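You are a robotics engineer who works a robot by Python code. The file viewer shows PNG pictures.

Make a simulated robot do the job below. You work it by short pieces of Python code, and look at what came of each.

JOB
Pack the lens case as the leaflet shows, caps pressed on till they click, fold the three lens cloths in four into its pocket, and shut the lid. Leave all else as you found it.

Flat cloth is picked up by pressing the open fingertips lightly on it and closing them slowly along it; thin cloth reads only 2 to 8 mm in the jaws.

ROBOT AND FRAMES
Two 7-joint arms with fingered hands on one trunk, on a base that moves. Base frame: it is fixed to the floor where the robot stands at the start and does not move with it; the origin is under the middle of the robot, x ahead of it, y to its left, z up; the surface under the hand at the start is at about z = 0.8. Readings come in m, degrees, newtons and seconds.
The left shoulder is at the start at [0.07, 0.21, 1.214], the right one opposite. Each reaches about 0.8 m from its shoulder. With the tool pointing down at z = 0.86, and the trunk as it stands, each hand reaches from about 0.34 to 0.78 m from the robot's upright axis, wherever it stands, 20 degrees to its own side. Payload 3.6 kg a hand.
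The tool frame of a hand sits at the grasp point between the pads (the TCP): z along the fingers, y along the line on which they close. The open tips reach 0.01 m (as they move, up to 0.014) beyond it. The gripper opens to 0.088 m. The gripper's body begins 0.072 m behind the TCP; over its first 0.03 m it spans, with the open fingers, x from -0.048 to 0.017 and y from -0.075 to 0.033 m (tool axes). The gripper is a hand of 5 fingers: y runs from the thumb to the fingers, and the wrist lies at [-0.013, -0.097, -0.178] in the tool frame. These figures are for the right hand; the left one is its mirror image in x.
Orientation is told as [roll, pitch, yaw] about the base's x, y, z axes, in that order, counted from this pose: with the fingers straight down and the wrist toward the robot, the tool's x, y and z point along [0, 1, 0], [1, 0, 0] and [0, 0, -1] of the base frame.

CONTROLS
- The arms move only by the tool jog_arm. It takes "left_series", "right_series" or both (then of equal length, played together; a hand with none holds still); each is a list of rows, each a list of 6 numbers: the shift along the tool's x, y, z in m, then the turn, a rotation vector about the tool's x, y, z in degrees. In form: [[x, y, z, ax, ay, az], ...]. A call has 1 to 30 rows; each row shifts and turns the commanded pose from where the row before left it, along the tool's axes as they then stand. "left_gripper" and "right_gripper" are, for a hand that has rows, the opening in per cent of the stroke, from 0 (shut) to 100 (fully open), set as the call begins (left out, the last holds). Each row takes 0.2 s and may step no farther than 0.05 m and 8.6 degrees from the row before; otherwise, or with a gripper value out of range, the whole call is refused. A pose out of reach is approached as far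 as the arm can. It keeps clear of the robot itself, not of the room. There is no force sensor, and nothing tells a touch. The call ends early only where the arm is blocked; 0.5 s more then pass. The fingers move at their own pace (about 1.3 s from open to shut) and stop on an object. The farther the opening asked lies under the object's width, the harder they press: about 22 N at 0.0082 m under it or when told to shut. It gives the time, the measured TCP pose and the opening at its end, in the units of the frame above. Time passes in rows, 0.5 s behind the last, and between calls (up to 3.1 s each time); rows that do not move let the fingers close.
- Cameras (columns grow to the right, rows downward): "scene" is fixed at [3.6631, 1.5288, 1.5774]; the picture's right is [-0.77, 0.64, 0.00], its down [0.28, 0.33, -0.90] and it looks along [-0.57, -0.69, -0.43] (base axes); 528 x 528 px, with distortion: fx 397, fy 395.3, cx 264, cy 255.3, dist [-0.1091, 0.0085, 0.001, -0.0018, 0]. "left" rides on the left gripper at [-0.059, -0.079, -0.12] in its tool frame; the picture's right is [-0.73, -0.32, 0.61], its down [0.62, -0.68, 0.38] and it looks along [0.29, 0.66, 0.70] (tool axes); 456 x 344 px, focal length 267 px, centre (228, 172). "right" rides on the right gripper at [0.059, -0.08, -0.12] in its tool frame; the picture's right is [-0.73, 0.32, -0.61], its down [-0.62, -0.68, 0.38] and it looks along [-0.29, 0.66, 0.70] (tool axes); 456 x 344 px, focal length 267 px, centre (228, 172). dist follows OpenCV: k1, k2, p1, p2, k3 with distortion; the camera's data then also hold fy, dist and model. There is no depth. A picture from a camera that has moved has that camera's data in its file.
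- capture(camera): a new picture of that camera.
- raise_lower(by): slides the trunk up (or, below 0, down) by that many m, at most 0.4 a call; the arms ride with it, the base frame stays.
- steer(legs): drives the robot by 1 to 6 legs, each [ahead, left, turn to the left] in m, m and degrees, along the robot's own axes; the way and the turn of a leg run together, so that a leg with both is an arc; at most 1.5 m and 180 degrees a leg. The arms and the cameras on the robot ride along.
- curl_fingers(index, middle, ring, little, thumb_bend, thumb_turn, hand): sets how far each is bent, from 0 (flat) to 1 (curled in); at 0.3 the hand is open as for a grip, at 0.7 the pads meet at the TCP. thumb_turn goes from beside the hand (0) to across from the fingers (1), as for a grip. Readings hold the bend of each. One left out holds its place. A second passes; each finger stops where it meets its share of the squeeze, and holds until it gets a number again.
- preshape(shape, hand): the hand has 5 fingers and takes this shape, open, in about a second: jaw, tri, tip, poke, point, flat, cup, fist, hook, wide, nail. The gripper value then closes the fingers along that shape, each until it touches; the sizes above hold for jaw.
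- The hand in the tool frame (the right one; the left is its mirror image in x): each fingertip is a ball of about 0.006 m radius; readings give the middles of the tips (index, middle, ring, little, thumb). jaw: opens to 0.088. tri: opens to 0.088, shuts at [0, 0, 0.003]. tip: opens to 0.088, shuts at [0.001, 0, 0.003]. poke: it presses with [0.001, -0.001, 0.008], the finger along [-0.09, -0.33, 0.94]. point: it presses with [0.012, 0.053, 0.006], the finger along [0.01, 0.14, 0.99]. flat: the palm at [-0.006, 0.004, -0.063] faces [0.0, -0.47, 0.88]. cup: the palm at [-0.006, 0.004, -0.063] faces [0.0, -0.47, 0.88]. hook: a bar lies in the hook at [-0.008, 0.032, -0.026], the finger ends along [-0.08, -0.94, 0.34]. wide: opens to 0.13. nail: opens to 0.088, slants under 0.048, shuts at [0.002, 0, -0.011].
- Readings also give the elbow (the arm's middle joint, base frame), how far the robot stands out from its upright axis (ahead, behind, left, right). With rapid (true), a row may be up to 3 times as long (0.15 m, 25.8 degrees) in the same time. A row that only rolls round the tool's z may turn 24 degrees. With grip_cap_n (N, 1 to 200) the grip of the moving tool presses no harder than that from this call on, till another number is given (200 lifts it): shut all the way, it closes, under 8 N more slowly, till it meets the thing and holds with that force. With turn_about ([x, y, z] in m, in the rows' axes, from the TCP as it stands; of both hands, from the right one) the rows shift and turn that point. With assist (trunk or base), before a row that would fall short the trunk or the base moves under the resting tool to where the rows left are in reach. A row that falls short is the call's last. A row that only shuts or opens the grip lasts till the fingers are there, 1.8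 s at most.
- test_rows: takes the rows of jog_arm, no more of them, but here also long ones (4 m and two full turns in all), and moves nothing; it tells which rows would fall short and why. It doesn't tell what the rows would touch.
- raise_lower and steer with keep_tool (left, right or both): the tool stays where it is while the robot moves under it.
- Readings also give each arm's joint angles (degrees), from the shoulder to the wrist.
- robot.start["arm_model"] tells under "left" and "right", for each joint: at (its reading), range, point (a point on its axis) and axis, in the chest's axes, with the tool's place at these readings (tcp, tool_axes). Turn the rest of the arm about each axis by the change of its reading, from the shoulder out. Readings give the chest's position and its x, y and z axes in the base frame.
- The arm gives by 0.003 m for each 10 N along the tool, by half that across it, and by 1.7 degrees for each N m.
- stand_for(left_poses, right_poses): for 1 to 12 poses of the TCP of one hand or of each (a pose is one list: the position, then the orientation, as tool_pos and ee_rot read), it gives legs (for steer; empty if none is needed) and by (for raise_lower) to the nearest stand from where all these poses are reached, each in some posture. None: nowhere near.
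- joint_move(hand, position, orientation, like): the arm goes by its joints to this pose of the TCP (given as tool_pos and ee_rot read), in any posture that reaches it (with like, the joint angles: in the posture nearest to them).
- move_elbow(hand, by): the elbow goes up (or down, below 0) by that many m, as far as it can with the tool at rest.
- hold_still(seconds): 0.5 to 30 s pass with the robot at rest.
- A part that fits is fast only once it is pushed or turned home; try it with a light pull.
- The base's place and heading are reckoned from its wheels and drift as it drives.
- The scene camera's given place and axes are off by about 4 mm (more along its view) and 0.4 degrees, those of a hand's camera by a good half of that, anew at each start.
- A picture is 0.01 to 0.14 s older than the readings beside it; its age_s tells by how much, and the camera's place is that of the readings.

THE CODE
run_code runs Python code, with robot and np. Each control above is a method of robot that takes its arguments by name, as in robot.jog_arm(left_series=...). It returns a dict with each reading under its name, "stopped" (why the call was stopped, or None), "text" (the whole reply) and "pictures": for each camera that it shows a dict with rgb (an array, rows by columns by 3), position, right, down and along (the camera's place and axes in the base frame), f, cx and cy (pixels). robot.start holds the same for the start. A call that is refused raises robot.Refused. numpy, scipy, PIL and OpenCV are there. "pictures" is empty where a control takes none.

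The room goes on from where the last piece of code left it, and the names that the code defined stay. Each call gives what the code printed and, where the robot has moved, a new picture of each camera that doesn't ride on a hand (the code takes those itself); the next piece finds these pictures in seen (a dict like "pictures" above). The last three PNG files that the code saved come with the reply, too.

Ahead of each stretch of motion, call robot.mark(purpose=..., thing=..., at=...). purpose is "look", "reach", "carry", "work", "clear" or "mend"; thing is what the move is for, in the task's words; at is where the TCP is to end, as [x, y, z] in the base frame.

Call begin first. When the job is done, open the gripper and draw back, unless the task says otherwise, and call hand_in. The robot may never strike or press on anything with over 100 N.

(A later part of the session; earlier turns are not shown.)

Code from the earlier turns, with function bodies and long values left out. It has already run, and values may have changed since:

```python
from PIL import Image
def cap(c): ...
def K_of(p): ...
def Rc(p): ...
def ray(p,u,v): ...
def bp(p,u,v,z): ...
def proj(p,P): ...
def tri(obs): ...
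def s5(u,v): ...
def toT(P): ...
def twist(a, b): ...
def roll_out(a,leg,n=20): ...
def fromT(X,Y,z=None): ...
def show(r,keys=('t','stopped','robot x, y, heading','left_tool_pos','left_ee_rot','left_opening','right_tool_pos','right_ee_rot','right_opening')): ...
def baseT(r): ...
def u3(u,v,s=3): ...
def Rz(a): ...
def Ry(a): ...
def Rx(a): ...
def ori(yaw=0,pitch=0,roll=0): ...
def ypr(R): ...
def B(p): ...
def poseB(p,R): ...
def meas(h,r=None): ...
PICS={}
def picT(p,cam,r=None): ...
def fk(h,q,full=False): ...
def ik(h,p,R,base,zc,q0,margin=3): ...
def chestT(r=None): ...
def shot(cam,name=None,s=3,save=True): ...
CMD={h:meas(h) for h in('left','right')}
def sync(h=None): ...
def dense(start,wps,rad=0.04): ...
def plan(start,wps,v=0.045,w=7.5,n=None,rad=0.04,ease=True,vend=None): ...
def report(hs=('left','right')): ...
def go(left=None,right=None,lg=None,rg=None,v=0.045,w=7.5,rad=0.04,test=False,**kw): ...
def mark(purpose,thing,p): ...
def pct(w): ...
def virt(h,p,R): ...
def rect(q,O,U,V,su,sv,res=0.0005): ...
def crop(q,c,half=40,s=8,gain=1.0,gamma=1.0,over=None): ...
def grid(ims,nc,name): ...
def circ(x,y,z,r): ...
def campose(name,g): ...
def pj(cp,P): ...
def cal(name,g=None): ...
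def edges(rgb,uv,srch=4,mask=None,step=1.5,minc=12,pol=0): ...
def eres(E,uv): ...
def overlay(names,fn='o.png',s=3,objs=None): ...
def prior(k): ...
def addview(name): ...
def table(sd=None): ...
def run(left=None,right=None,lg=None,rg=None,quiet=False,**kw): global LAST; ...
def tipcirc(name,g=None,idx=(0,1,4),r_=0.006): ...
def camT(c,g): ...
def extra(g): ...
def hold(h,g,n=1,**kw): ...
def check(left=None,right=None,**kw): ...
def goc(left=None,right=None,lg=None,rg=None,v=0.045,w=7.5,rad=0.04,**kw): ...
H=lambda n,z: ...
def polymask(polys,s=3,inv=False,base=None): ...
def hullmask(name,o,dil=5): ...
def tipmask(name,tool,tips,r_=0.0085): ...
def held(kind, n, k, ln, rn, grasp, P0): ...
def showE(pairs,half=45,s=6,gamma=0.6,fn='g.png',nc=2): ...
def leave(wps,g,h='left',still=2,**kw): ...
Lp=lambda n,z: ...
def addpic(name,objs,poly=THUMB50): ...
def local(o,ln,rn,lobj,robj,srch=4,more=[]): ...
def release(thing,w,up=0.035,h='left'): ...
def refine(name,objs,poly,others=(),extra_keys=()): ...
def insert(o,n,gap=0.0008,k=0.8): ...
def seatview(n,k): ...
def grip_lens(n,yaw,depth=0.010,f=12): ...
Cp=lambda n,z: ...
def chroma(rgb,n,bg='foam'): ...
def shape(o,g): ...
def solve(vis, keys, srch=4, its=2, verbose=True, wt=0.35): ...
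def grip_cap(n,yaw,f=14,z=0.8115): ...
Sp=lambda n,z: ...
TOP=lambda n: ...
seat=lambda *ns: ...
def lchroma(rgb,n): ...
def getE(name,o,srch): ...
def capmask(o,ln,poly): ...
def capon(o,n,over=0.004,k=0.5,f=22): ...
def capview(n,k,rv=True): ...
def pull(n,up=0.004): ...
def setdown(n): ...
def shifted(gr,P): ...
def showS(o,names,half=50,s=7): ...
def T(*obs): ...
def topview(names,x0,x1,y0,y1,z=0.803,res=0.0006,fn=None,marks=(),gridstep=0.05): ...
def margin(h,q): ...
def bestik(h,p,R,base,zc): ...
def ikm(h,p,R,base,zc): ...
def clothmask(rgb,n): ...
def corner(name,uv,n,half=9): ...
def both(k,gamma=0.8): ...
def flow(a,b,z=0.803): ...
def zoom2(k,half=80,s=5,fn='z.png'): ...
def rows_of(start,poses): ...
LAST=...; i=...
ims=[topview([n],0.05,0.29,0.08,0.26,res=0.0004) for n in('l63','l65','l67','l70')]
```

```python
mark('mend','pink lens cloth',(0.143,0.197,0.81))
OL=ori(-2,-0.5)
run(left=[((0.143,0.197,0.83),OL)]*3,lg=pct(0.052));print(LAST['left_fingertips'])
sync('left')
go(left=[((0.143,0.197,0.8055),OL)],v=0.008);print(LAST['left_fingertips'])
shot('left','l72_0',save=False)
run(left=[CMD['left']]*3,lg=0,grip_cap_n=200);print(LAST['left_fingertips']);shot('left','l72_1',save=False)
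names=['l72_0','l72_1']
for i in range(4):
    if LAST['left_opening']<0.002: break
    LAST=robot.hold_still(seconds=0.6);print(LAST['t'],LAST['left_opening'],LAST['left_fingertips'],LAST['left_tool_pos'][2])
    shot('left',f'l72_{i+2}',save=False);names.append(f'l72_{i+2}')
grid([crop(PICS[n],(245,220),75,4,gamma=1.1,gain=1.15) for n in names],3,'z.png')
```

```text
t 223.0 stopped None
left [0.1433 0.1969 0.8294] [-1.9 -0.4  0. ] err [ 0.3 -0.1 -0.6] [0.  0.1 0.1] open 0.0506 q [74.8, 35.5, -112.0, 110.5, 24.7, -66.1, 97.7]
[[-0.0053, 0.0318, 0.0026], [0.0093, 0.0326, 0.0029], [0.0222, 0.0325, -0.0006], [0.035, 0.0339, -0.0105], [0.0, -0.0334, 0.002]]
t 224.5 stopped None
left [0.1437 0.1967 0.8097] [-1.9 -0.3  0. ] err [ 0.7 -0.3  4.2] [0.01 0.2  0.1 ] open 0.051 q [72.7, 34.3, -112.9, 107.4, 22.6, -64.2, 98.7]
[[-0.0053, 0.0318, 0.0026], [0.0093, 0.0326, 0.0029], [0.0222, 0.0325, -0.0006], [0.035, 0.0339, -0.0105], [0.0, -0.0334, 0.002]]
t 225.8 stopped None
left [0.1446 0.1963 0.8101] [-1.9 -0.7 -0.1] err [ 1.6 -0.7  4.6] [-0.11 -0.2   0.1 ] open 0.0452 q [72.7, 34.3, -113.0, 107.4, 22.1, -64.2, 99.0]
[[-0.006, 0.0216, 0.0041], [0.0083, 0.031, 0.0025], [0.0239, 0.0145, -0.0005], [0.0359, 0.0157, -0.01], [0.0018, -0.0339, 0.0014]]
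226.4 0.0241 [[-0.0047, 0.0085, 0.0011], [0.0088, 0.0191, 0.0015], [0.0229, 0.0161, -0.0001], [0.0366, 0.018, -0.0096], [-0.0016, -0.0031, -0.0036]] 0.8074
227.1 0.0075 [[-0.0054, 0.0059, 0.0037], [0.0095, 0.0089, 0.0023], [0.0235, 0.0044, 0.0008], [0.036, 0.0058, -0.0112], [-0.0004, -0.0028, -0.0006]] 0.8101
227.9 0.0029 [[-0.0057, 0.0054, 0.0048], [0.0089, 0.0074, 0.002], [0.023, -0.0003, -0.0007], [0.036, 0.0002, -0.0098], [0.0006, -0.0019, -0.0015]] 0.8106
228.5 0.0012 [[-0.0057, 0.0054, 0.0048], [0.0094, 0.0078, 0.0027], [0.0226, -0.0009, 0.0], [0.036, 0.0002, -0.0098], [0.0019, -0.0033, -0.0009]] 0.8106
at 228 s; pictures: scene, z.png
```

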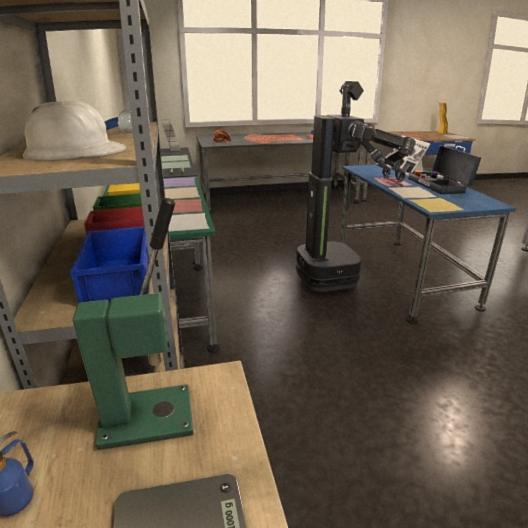

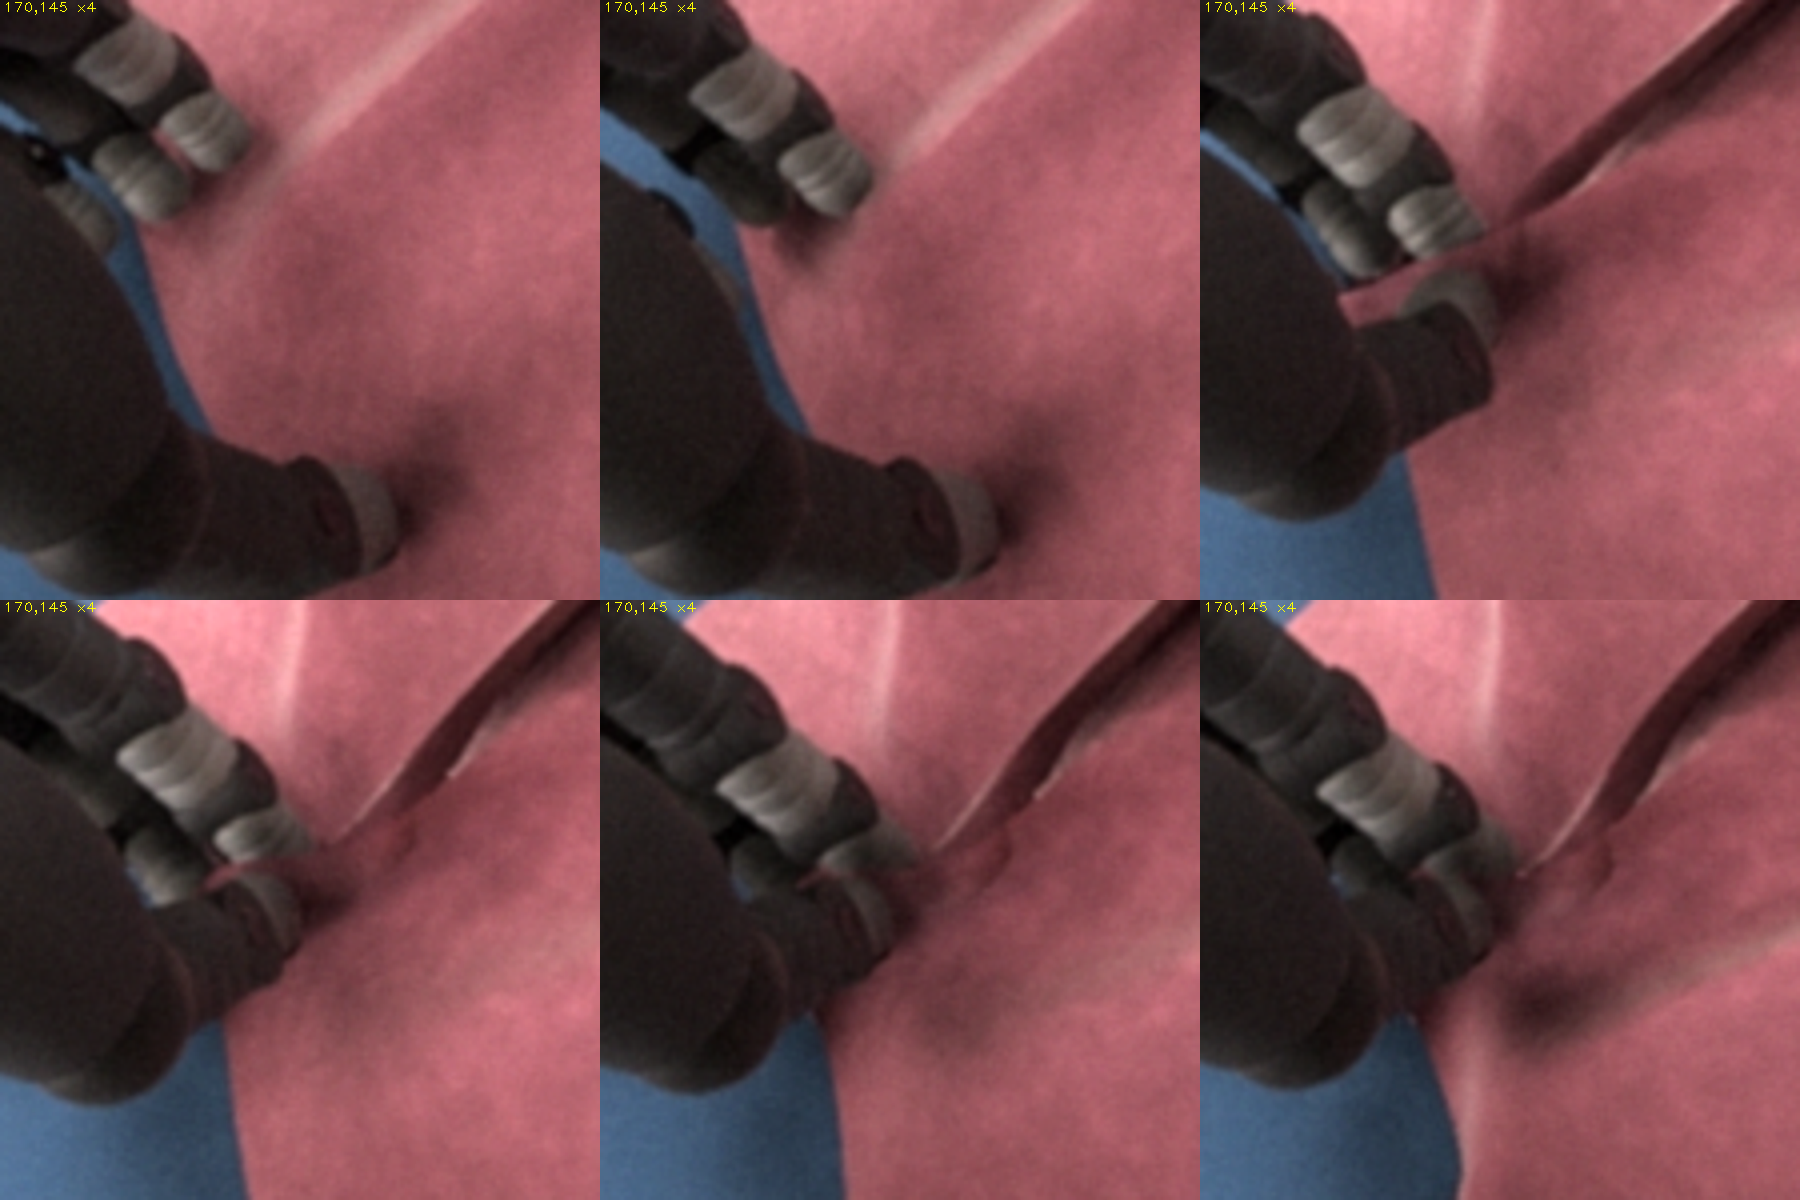

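```python
report()
import inspect
both(73)
```

```text
t 228.5 stopped None
left [0.1446 0.1953 0.8106] [-2.  -0.7 -0.1] err [ 1.6 -1.7  5.1] [-0.11 -0.2  -0.  ] open 0.0012 q [72.7, 34.2, -112.9, 107.5, 22.2, -64.3, 99.0]
right [0.1394 0.0024 0.832 ] [ 1.8 -1.  -0.1] err [ 0.4 -0.6  0. ] [-0.09 -0.2  -0.2 ] open 0.0 q [77.8, 35.9, -115.9, 112.1, 24.0, -65.4, 100.8]
at 228 s; pictures: g.png
```

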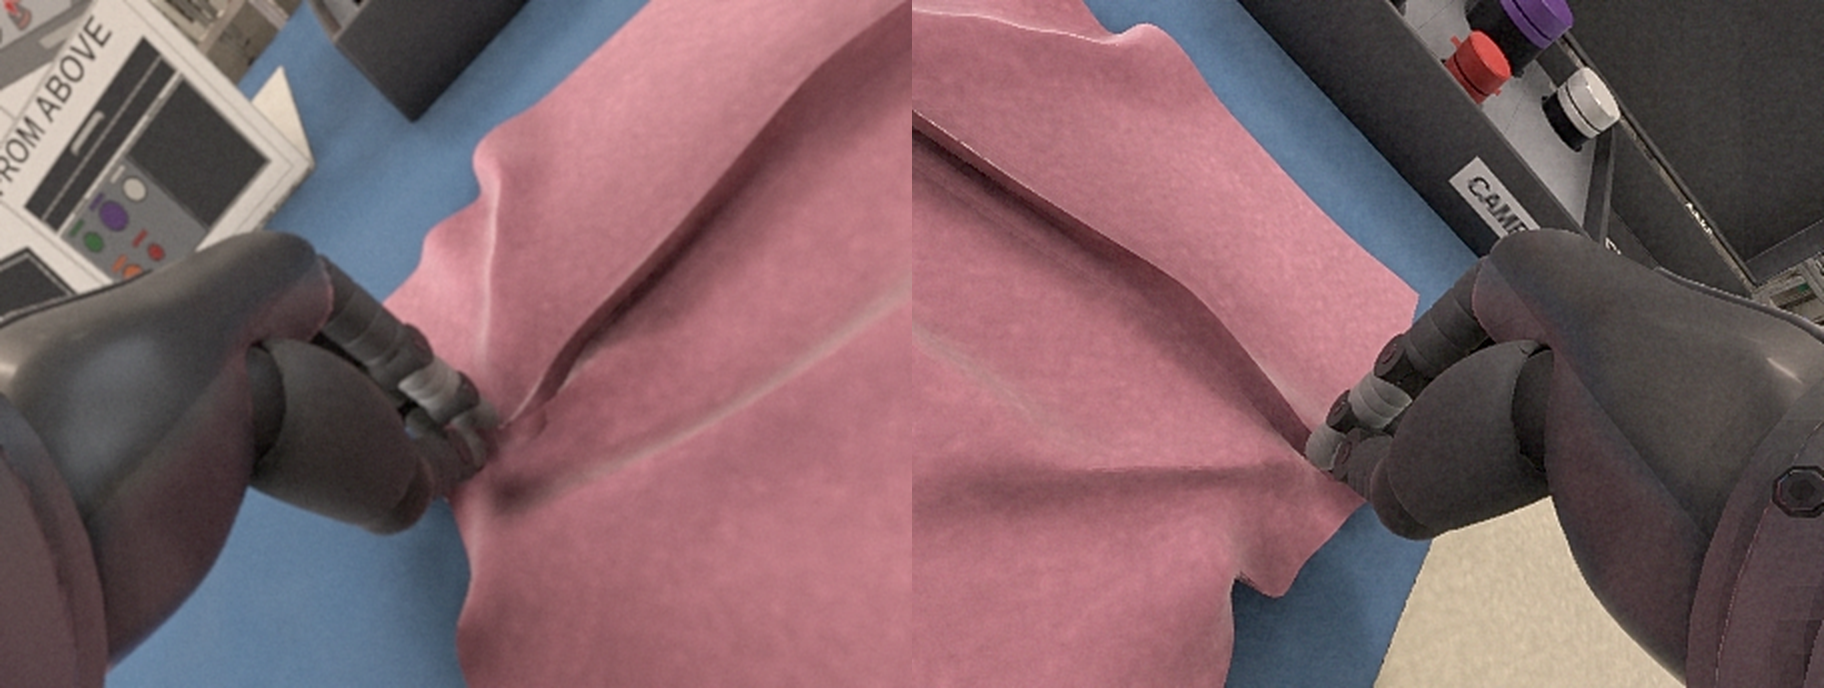

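```python
mark('work','pink lens cloth',(0.15,0.10,0.865))
goc(left=[(np.array([0.150,0.196,0.865]),ori(-2,-0.5))],right=[(np.array([0.148,0.003,0.865]),ori(2,-0.8))],v=0.025)
both(74)
```

```text
t 229.8 stopped None
left [0.1497 0.1957 0.8658] [-2.  -0.4  0. ] err [-0.3 -0.3  0.8] [ 0.   0.1 -0. ] open 0.0006 q [79.5, 36.5, -110.8, 113.5, 29.9, -67.8, 95.6]
right [0.1486 0.0028 0.8648] [ 1.9 -1.  -0.1] err [ 0.6 -0.2 -0.2] [-0.09 -0.2  -0.1 ] open 0.0 q [82.6, 36.8, -115.1, 114.4, 29.2, -66.1, 98.6]
at 230 s; pictures: scene, g.png
```

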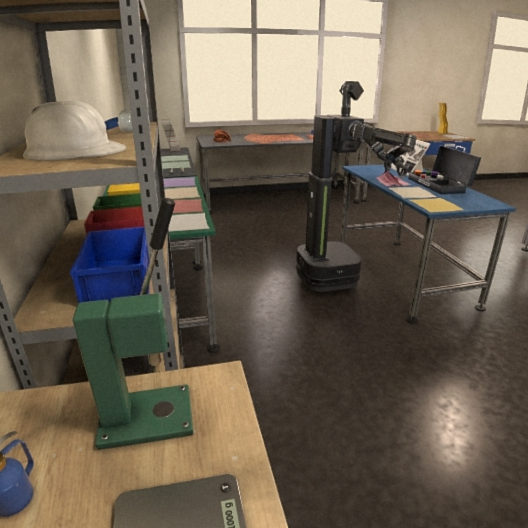

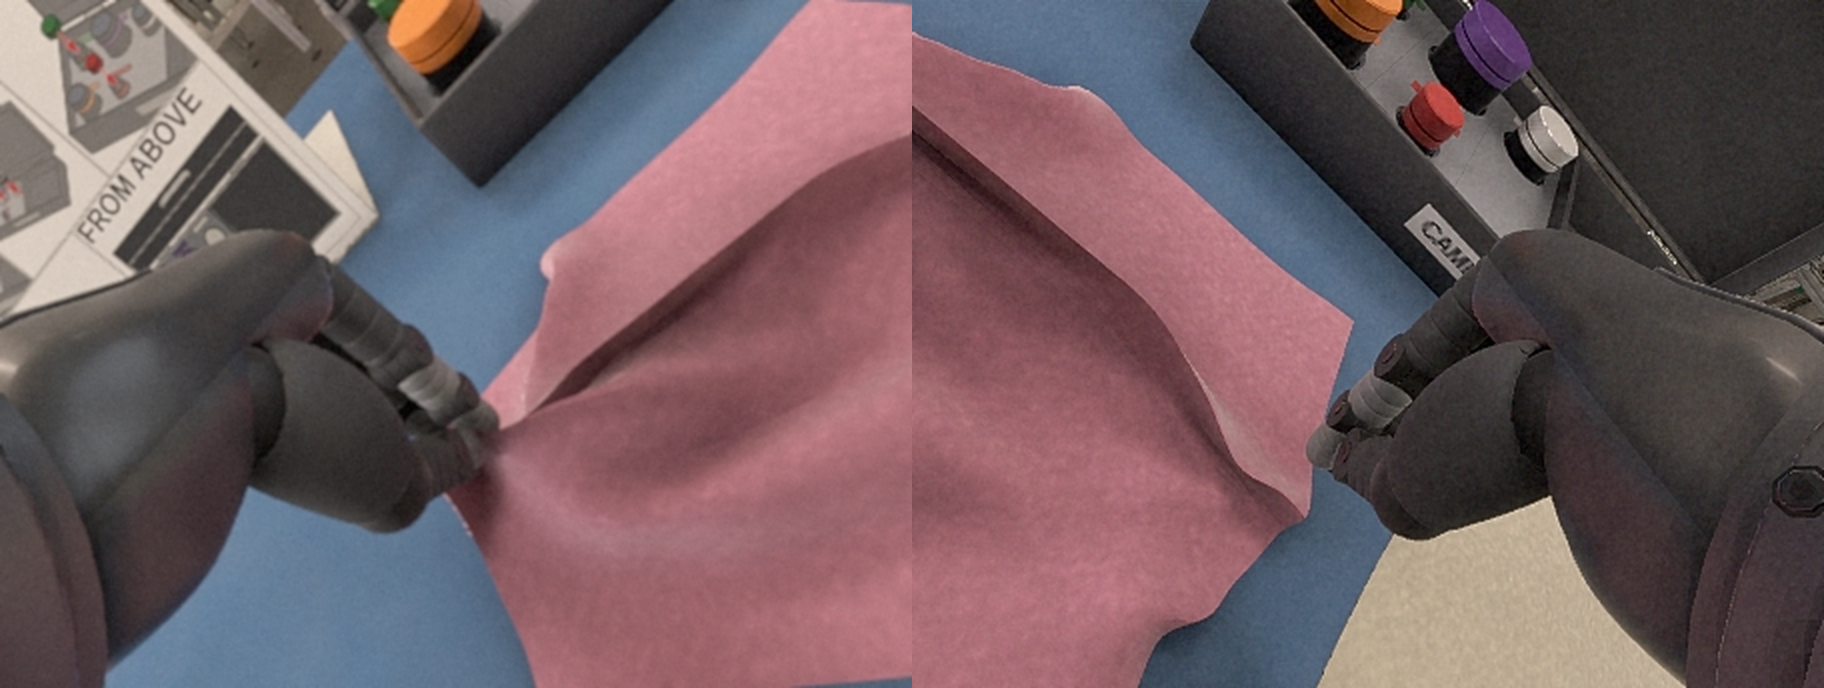

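```python
print({k:v for k,v in LAST.items() if 'tip' in k or 'finger' in k})
grid([np.array(Image.fromarray(PICS['l74']['rgb']).resize((1368,1032),Image.LANCZOS))],1,'a.png')
grid([np.array(Image.fromarray(PICS['r74']['rgb']).resize((1368,1032),Image.LANCZOS))],1,'b.png')
s=seen['scene']['rgb']
Image.fromarray(s[135:225,360:480]).resize((1200,900),Image.BICUBIC).save('c.png')
```

```text
{'left_fingertips': [[-0.0056, 0.0037, 0.0042], [0.0094, 0.0078, 0.0027], [0.023, -0.0016, 0.0004], [0.036, 0.0002, -0.0098], [0.002, -0.0011, 0.0002]], 'right_fingertips': [[0.0036, -0.0039, 0.0004], [-0.0082, 0.001, 0.0018], [-0.0233, 0.0019, -0.0001], [-0.0341, 0.0037, -0.0107], [-0.0017, -0.0009, -0.0014]]}
at 230 s; pictures: a.png, b.png, c.png
```

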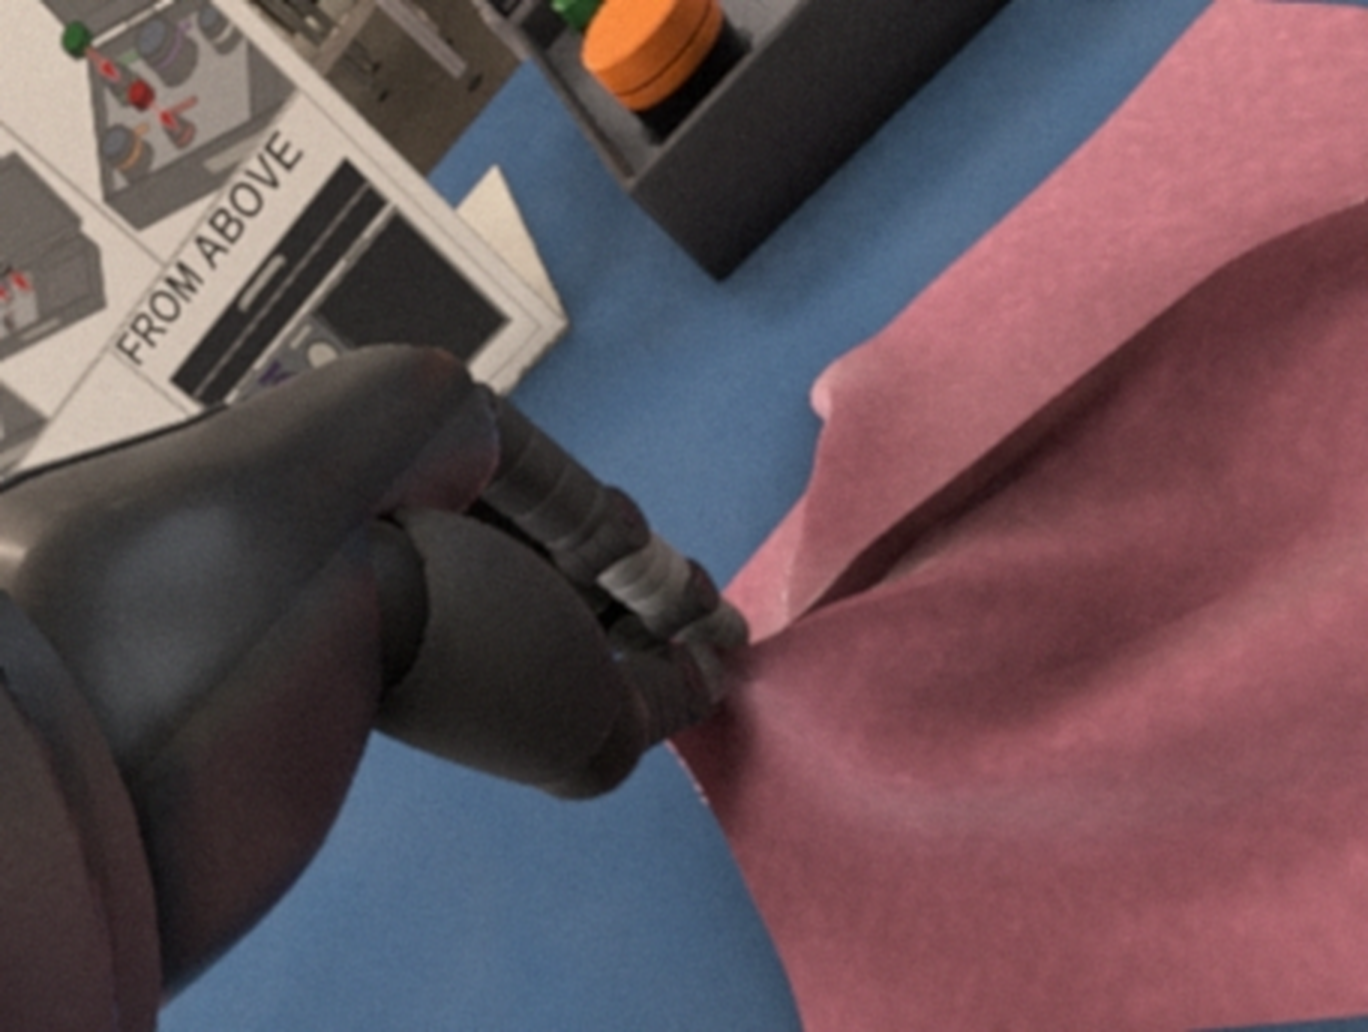

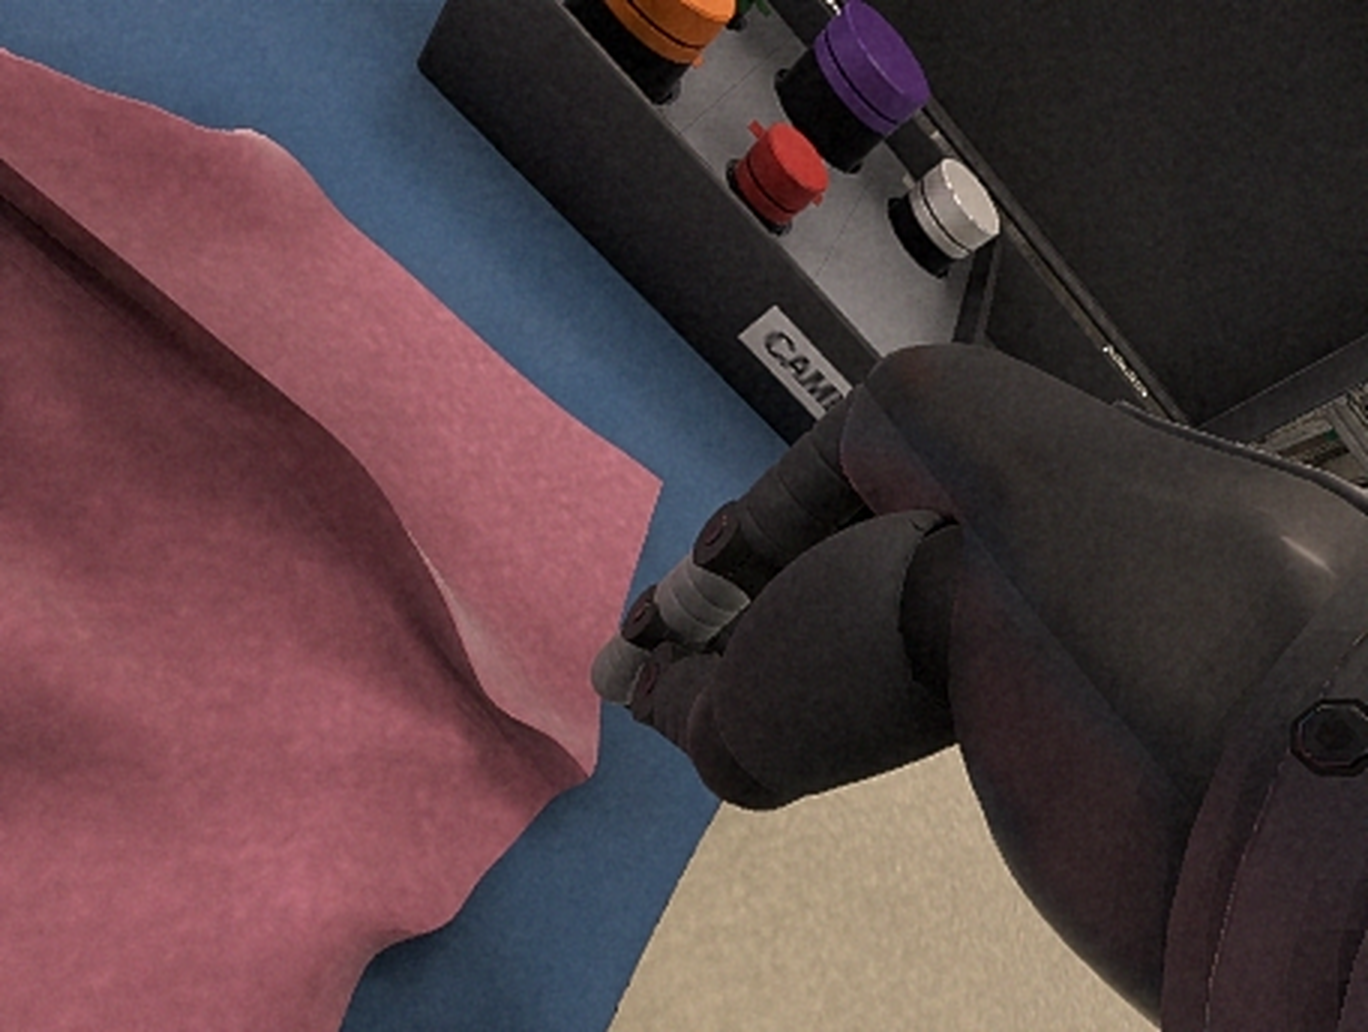

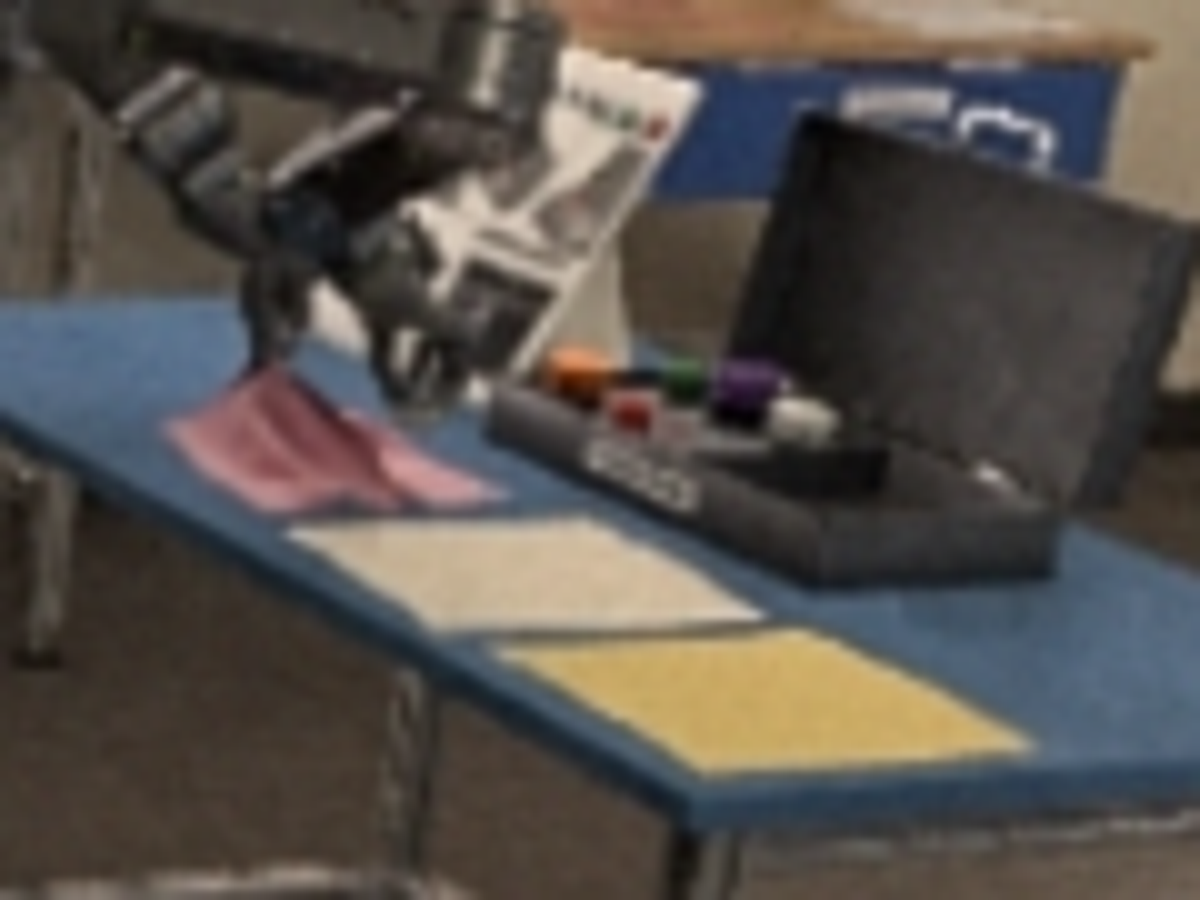

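```python
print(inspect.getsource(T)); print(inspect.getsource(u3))
r=cal('r74');l=cal('l74')
for nm,(u,v) in dict(farright=(660,485),ridge_end=(590,775),ridge2=(500,705),ridge3=(440,580),kink=(365,465),e1=(545,800),e2=(455,920),e3=(375,958),e4=(340,1030),farbump=(250,132)).items():
    print(nm,[np.round(bp(r,u3(u),u3(v),z),4).tolist() for z in (0.803,0.815,0.83)])
print(T(('r74',365,465),('l74',1230,265)))
print(T(('r74',250,132),('l74',825,375)))
topview(['r74','l74'],-0.02,0.34,-0.1,0.28,z=0.803,res=0.0004,fn='a.png');
```

```text
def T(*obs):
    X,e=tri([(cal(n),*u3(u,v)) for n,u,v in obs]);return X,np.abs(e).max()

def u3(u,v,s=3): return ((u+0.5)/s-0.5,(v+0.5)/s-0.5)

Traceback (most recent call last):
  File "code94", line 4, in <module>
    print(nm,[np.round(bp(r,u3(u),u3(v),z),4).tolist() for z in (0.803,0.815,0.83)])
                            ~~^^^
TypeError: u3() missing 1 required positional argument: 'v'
at 230 s; pictures: none, as the robot has not moved
```

```python
for nm,(u,v) in dict(farright=(660,485),ridge_end=(590,775),ridge2=(500,705),ridge3=(440,580),kink=(365,465),e1=(545,800),e2=(455,920),e3=(375,958),e4=(340,1030),farbump=(250,132)).items():
    print(nm,[np.round(bp(r,*u3(u,v),z),4).tolist() for z in (0.803,0.815,0.83)])
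print(T(('r74',365,465),('l74',1230,265)))
print(T(('r74',250,132),('l74',825,375)))
topview(['r74','l74'],-0.02,0.34,-0.1,0.28,z=0.803,res=0.0004,fn='a.png');
```

```text
farright [[0.2481, -0.0002, 0.803], [0.2361, 0.0036, 0.815], [0.2211, 0.0083, 0.83]]
ridge_end [[0.1526, -0.0227, 0.803], [0.1469, -0.0175, 0.815], [0.1397, -0.0109, 0.83]]
ridge2 [[0.1532, 0.0074, 0.803], [0.1474, 0.0107, 0.815], [0.1402, 0.0148, 0.83]]
ridge3 [[0.1702, 0.0378, 0.803], [0.1633, 0.0391, 0.815], [0.1547, 0.0407, 0.83]]
kink [[0.1827, 0.0701, 0.803], [0.175, 0.0693, 0.815], [0.1654, 0.0682, 0.83]]
e1 [[0.1405, -0.0148, 0.803], [0.1356, -0.0101, 0.815], [0.1294, -0.0041, 0.83]]
e2 [[0.108, -0.0089, 0.803], [0.1052, -0.0045, 0.815], [0.1017, 0.0009, 0.83]]
e3 [[0.0946, 0.0023, 0.803], [0.0926, 0.0059, 0.815], [0.0902, 0.0104, 0.83]]
e4 [[0.0818, 0.0011, 0.803], [0.0807, 0.0048, 0.815], [0.0794, 0.0094, 0.83]]
farbump [[0.2429, 0.1533, 0.803], [0.2313, 0.147, 0.815], [0.2167, 0.1392, 0.83]]
(array([0.1666, 0.0684, 0.8277]), np.float64(0.3))
(array([0.2234, 0.1425, 0.8242]), np.float64(0.8))
at 230 s; pictures: a.png
```

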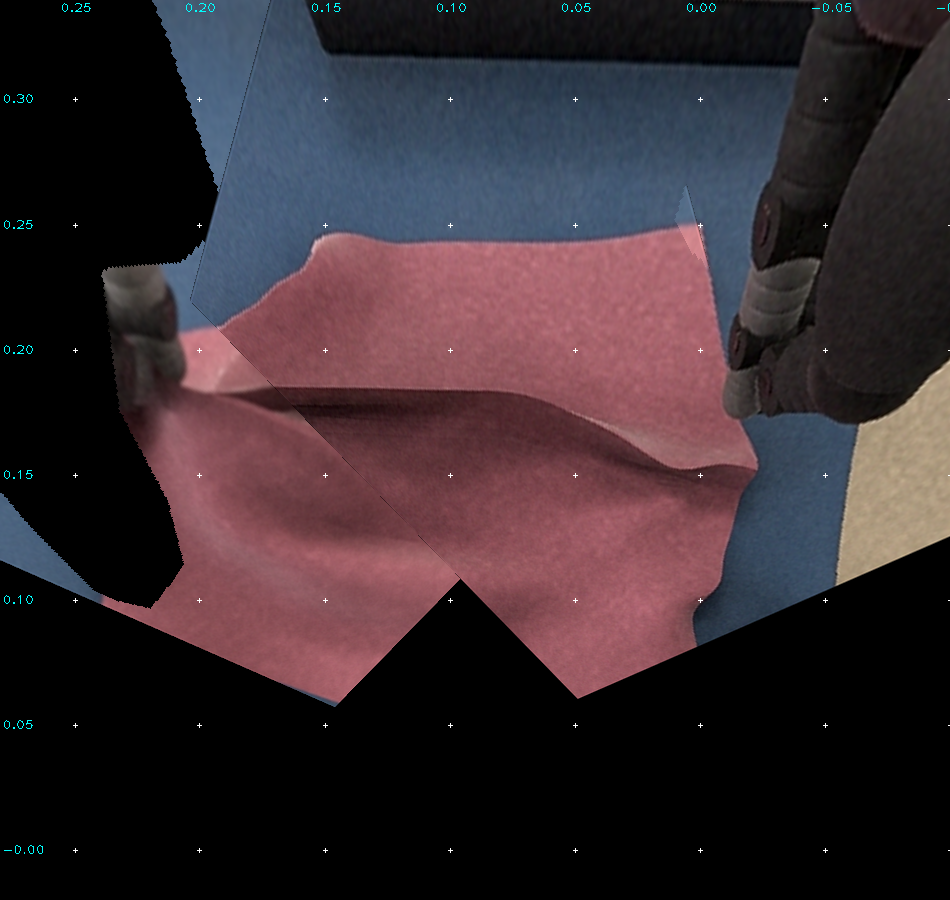

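```python
def tips(h):
    t=np.array(LAST[h+'_fingertips']);d=np.linalg.norm(t[:3]-t[4],axis=1)
    print(h,'tips y',np.round(t[:,1]*1000,1),'z',np.round(t[:,2]*1000,1),'thumb x',round(t[4,0]*1000,1),'dist idx/mid/ring',np.round(d*1000,1))
mark('mend','pink lens cloth',(0.139,0.008,0.8125))
Rr=ori(2,-0.8)
psr=plan(CMD['right'],[(np.array([0.140,0.008,0.845]),Rr),(np.array([0.139,0.008,0.8125]),Rr)],v=0.016,rad=0.01)
print(len(psr))
run(left=[CMD['left']],right=psr,rg=pct(0.042),grip_cap_n=10)
tips('left');tips('right')
both(75)
```

```text
5
t 231.4 stopped None
left [0.1497 0.1957 0.8657] [-2.  -0.4  0. ] err [-0.3 -0.3  0.7] [ 0.   0.1 -0. ] open 0.0001 q [79.5, 36.5, -110.7, 113.6, 29.9, -67.9, 95.6]
right [0.1397 0.0083 0.8126] [ 1.8 -1.  -0.1] err [0.7 0.3 0.1] [-0.09 -0.2  -0.2 ] open 0.0411 q [76.1, 33.7, -117.2, 109.2, 22.1, -64.3, 102.7]
left tips y [ 3.7  7.7 -1.6  0.2 -3.3] z [ 3.9  3.9  0.4 -9.8  0.7] thumb x 5.2 dist idx/mid/ring [11.5 12.8 17.9]
right tips y [ 26.8  25.8  27.   29.1 -28.2] z [ 3.3  3.7 -0.7 -8.9  2.3] thumb x 0.2 dist idx/mid/ring [55.2 54.7 60. ]
at 231 s; pictures: scene, g.png
```

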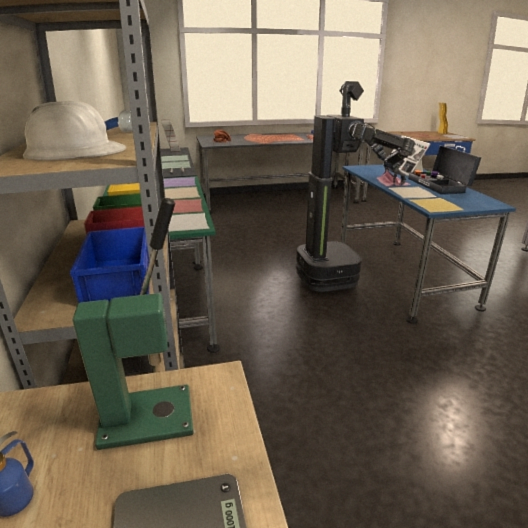

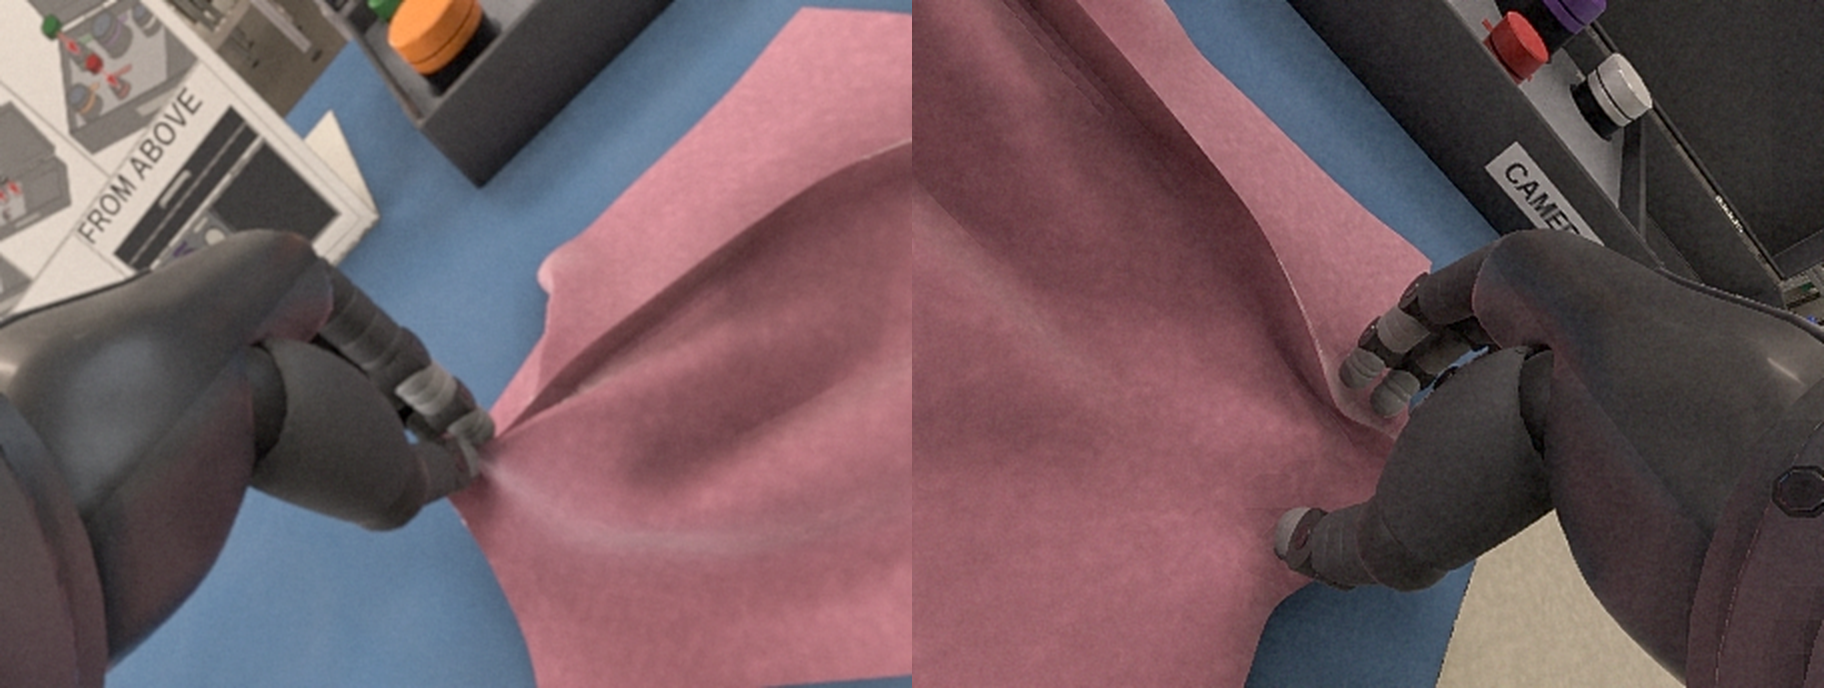

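```python
hold('right',0,n=6,grip_cap_n=10)
tips('left');tips('right')
both(76)
```

```text
t 233.2 stopped None
right [0.1403 0.0086 0.814 ] [ 1.9 -1.1 -0.1] err [1.3 0.6 1.5] [-0.09 -0.3  -0.1 ] open 0.0 q [76.2, 33.8, -117.1, 109.3, 22.2, -64.4, 102.7]
left tips y [ 3.7  7.7 -1.6  0.2 -3.3] z [ 3.9  3.9  0.4 -9.8  0.7] thumb x 5.2 dist idx/mid/ring [11.5 12.8 17.9]
right tips y [  1.7   2.4   1.5   4.1 -11.8] z [  5.    5.1  -0.4 -10.4   4.6] thumb x -0.9 dist idx/mid/ring [15.1 16.9 27.4]
at 233 s; pictures: scene, g.png
```

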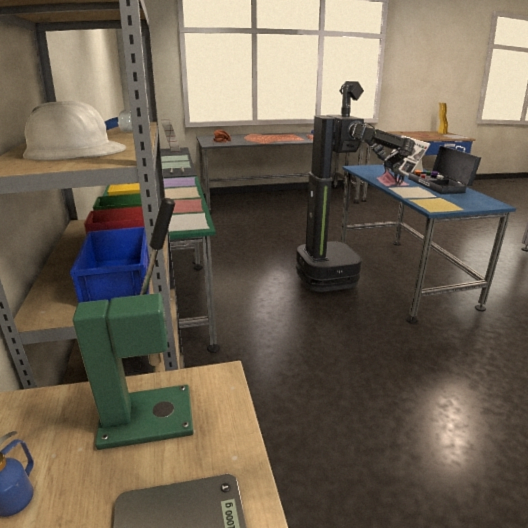

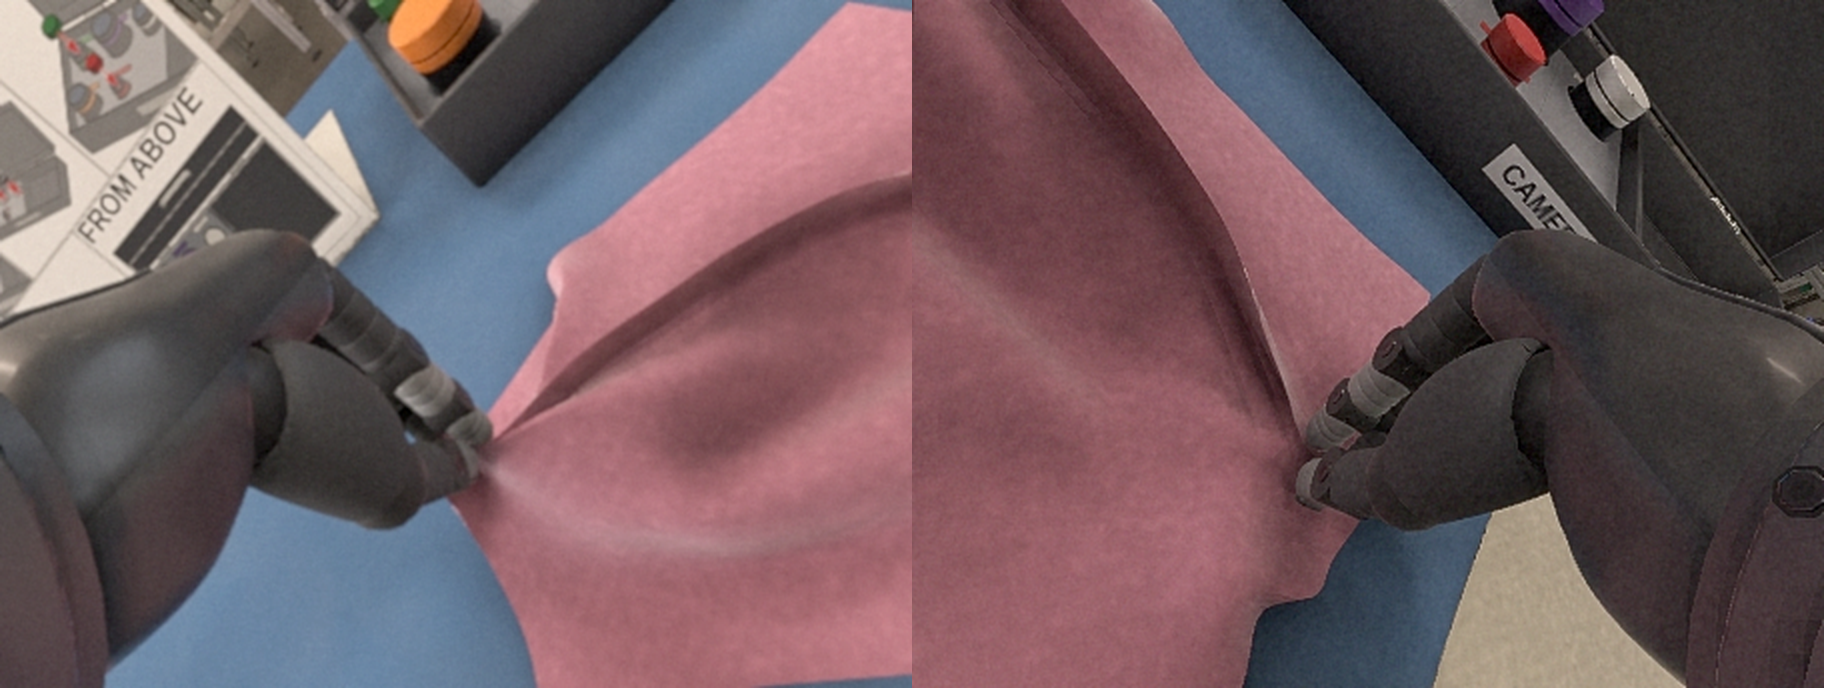

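```python
mark('work','pink lens cloth',(0.15,0.10,0.88))
goc(left=[(np.array([0.160,0.196,0.885]),ori(-2,-0.5))],right=[(np.array([0.141,0.008,0.83]),Rr),(np.array([0.158,0.006,0.885]),ori(2,-0.8))],v=0.025)
tips('left');tips('right')
both(77)
```

```text
t 235.3 stopped None
left [0.1602 0.1958 0.8859] [-2.  -0.4  0. ] err [ 0.2 -0.2  0.9] [ 0.   0.1 -0. ] open 0.0 q [81.9, 36.9, -109.3, 113.5, 33.5, -68.0, 93.2]
right [0.1583 0.0059 0.8846] [ 1.8 -0.9 -0.1] err [ 0.3 -0.1 -0.4] [-0.1 -0.1 -0.2] open 0.0 q [85.4, 36.6, -114.2, 114.3, 33.0, -66.3, 96.8]
left tips y [ 3.7  7.7 -1.6  0.2 -3.3] z [ 3.9  3.9  0.4 -9.8  0.7] thumb x 5.2 dist idx/mid/ring [11.5 12.8 17.9]
right tips y [ 2.2  1.   2.   4.3 -1.1] z [  3.3   2.9  -0.2 -11.7   1.7] thumb x -1.2 dist idx/mid/ring [ 7.3  8.4 22.5]
at 236 s; pictures: scene, g.png
```

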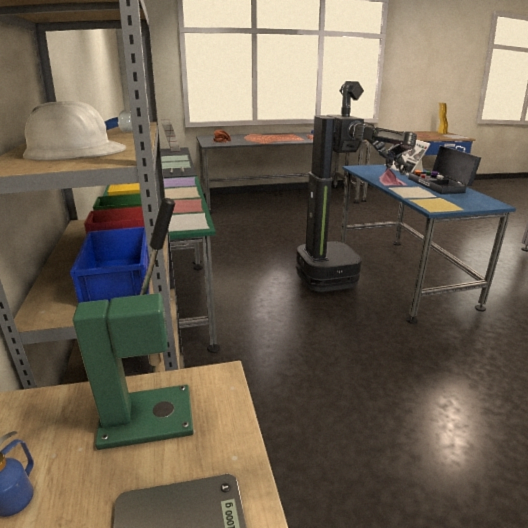

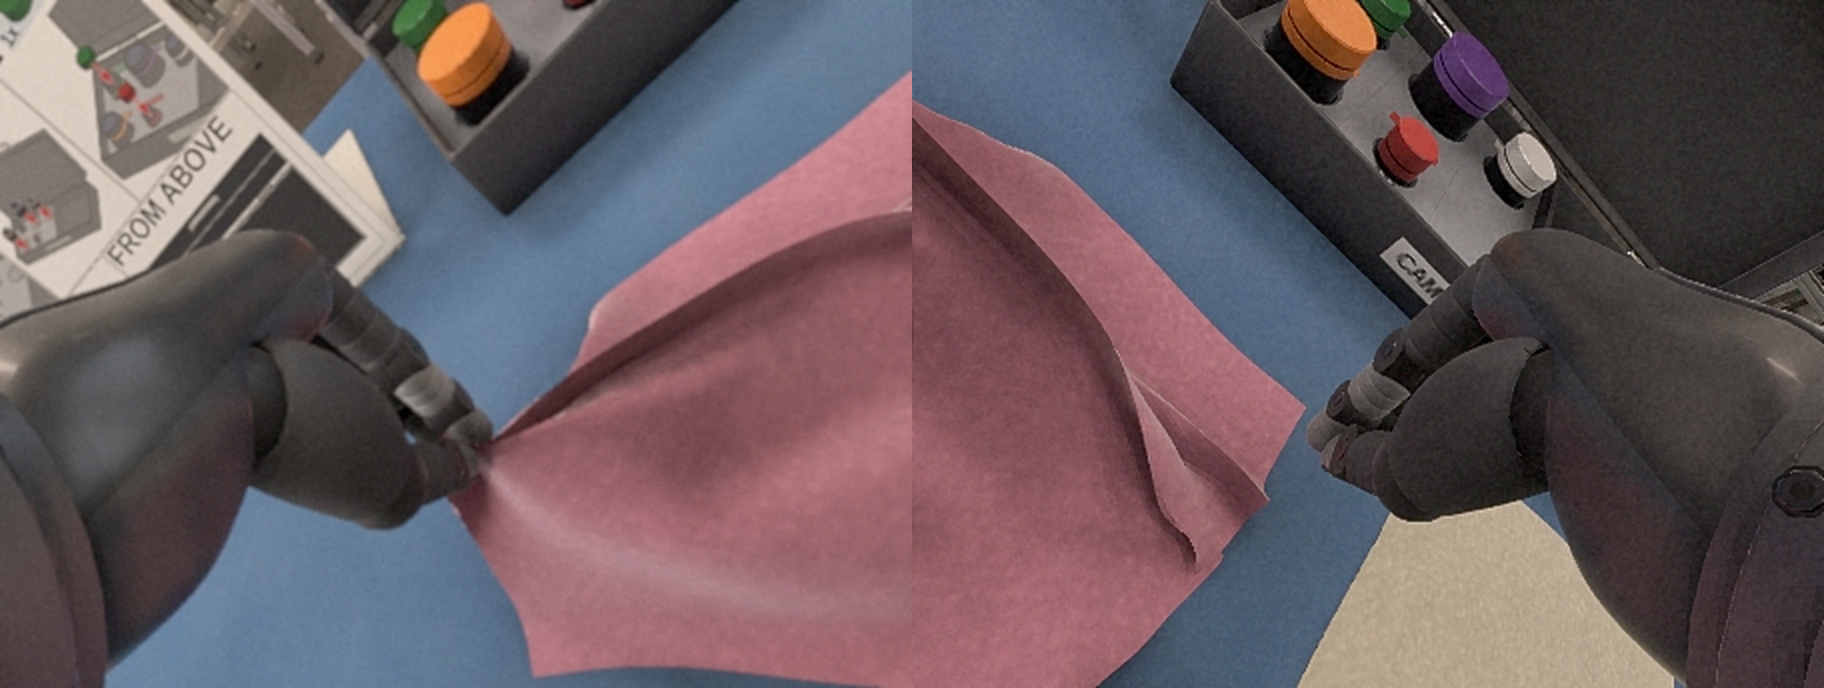

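```python
grid([np.array(Image.fromarray(PICS['r77']['rgb']).resize((1368,1032),Image.LANCZOS))],1,'b.png')
grid([crop(PICS[n],(205,220),70,6,gamma=1.1,gain=1.15) for n in ('r75','r76')],2,'c.png')
topview(['r77','l77'],-0.02,0.34,-0.1,0.28,z=0.803,res=0.0004,fn='a.png');
```

```text
at 236 s; pictures: b.png, c.png, a.png
```

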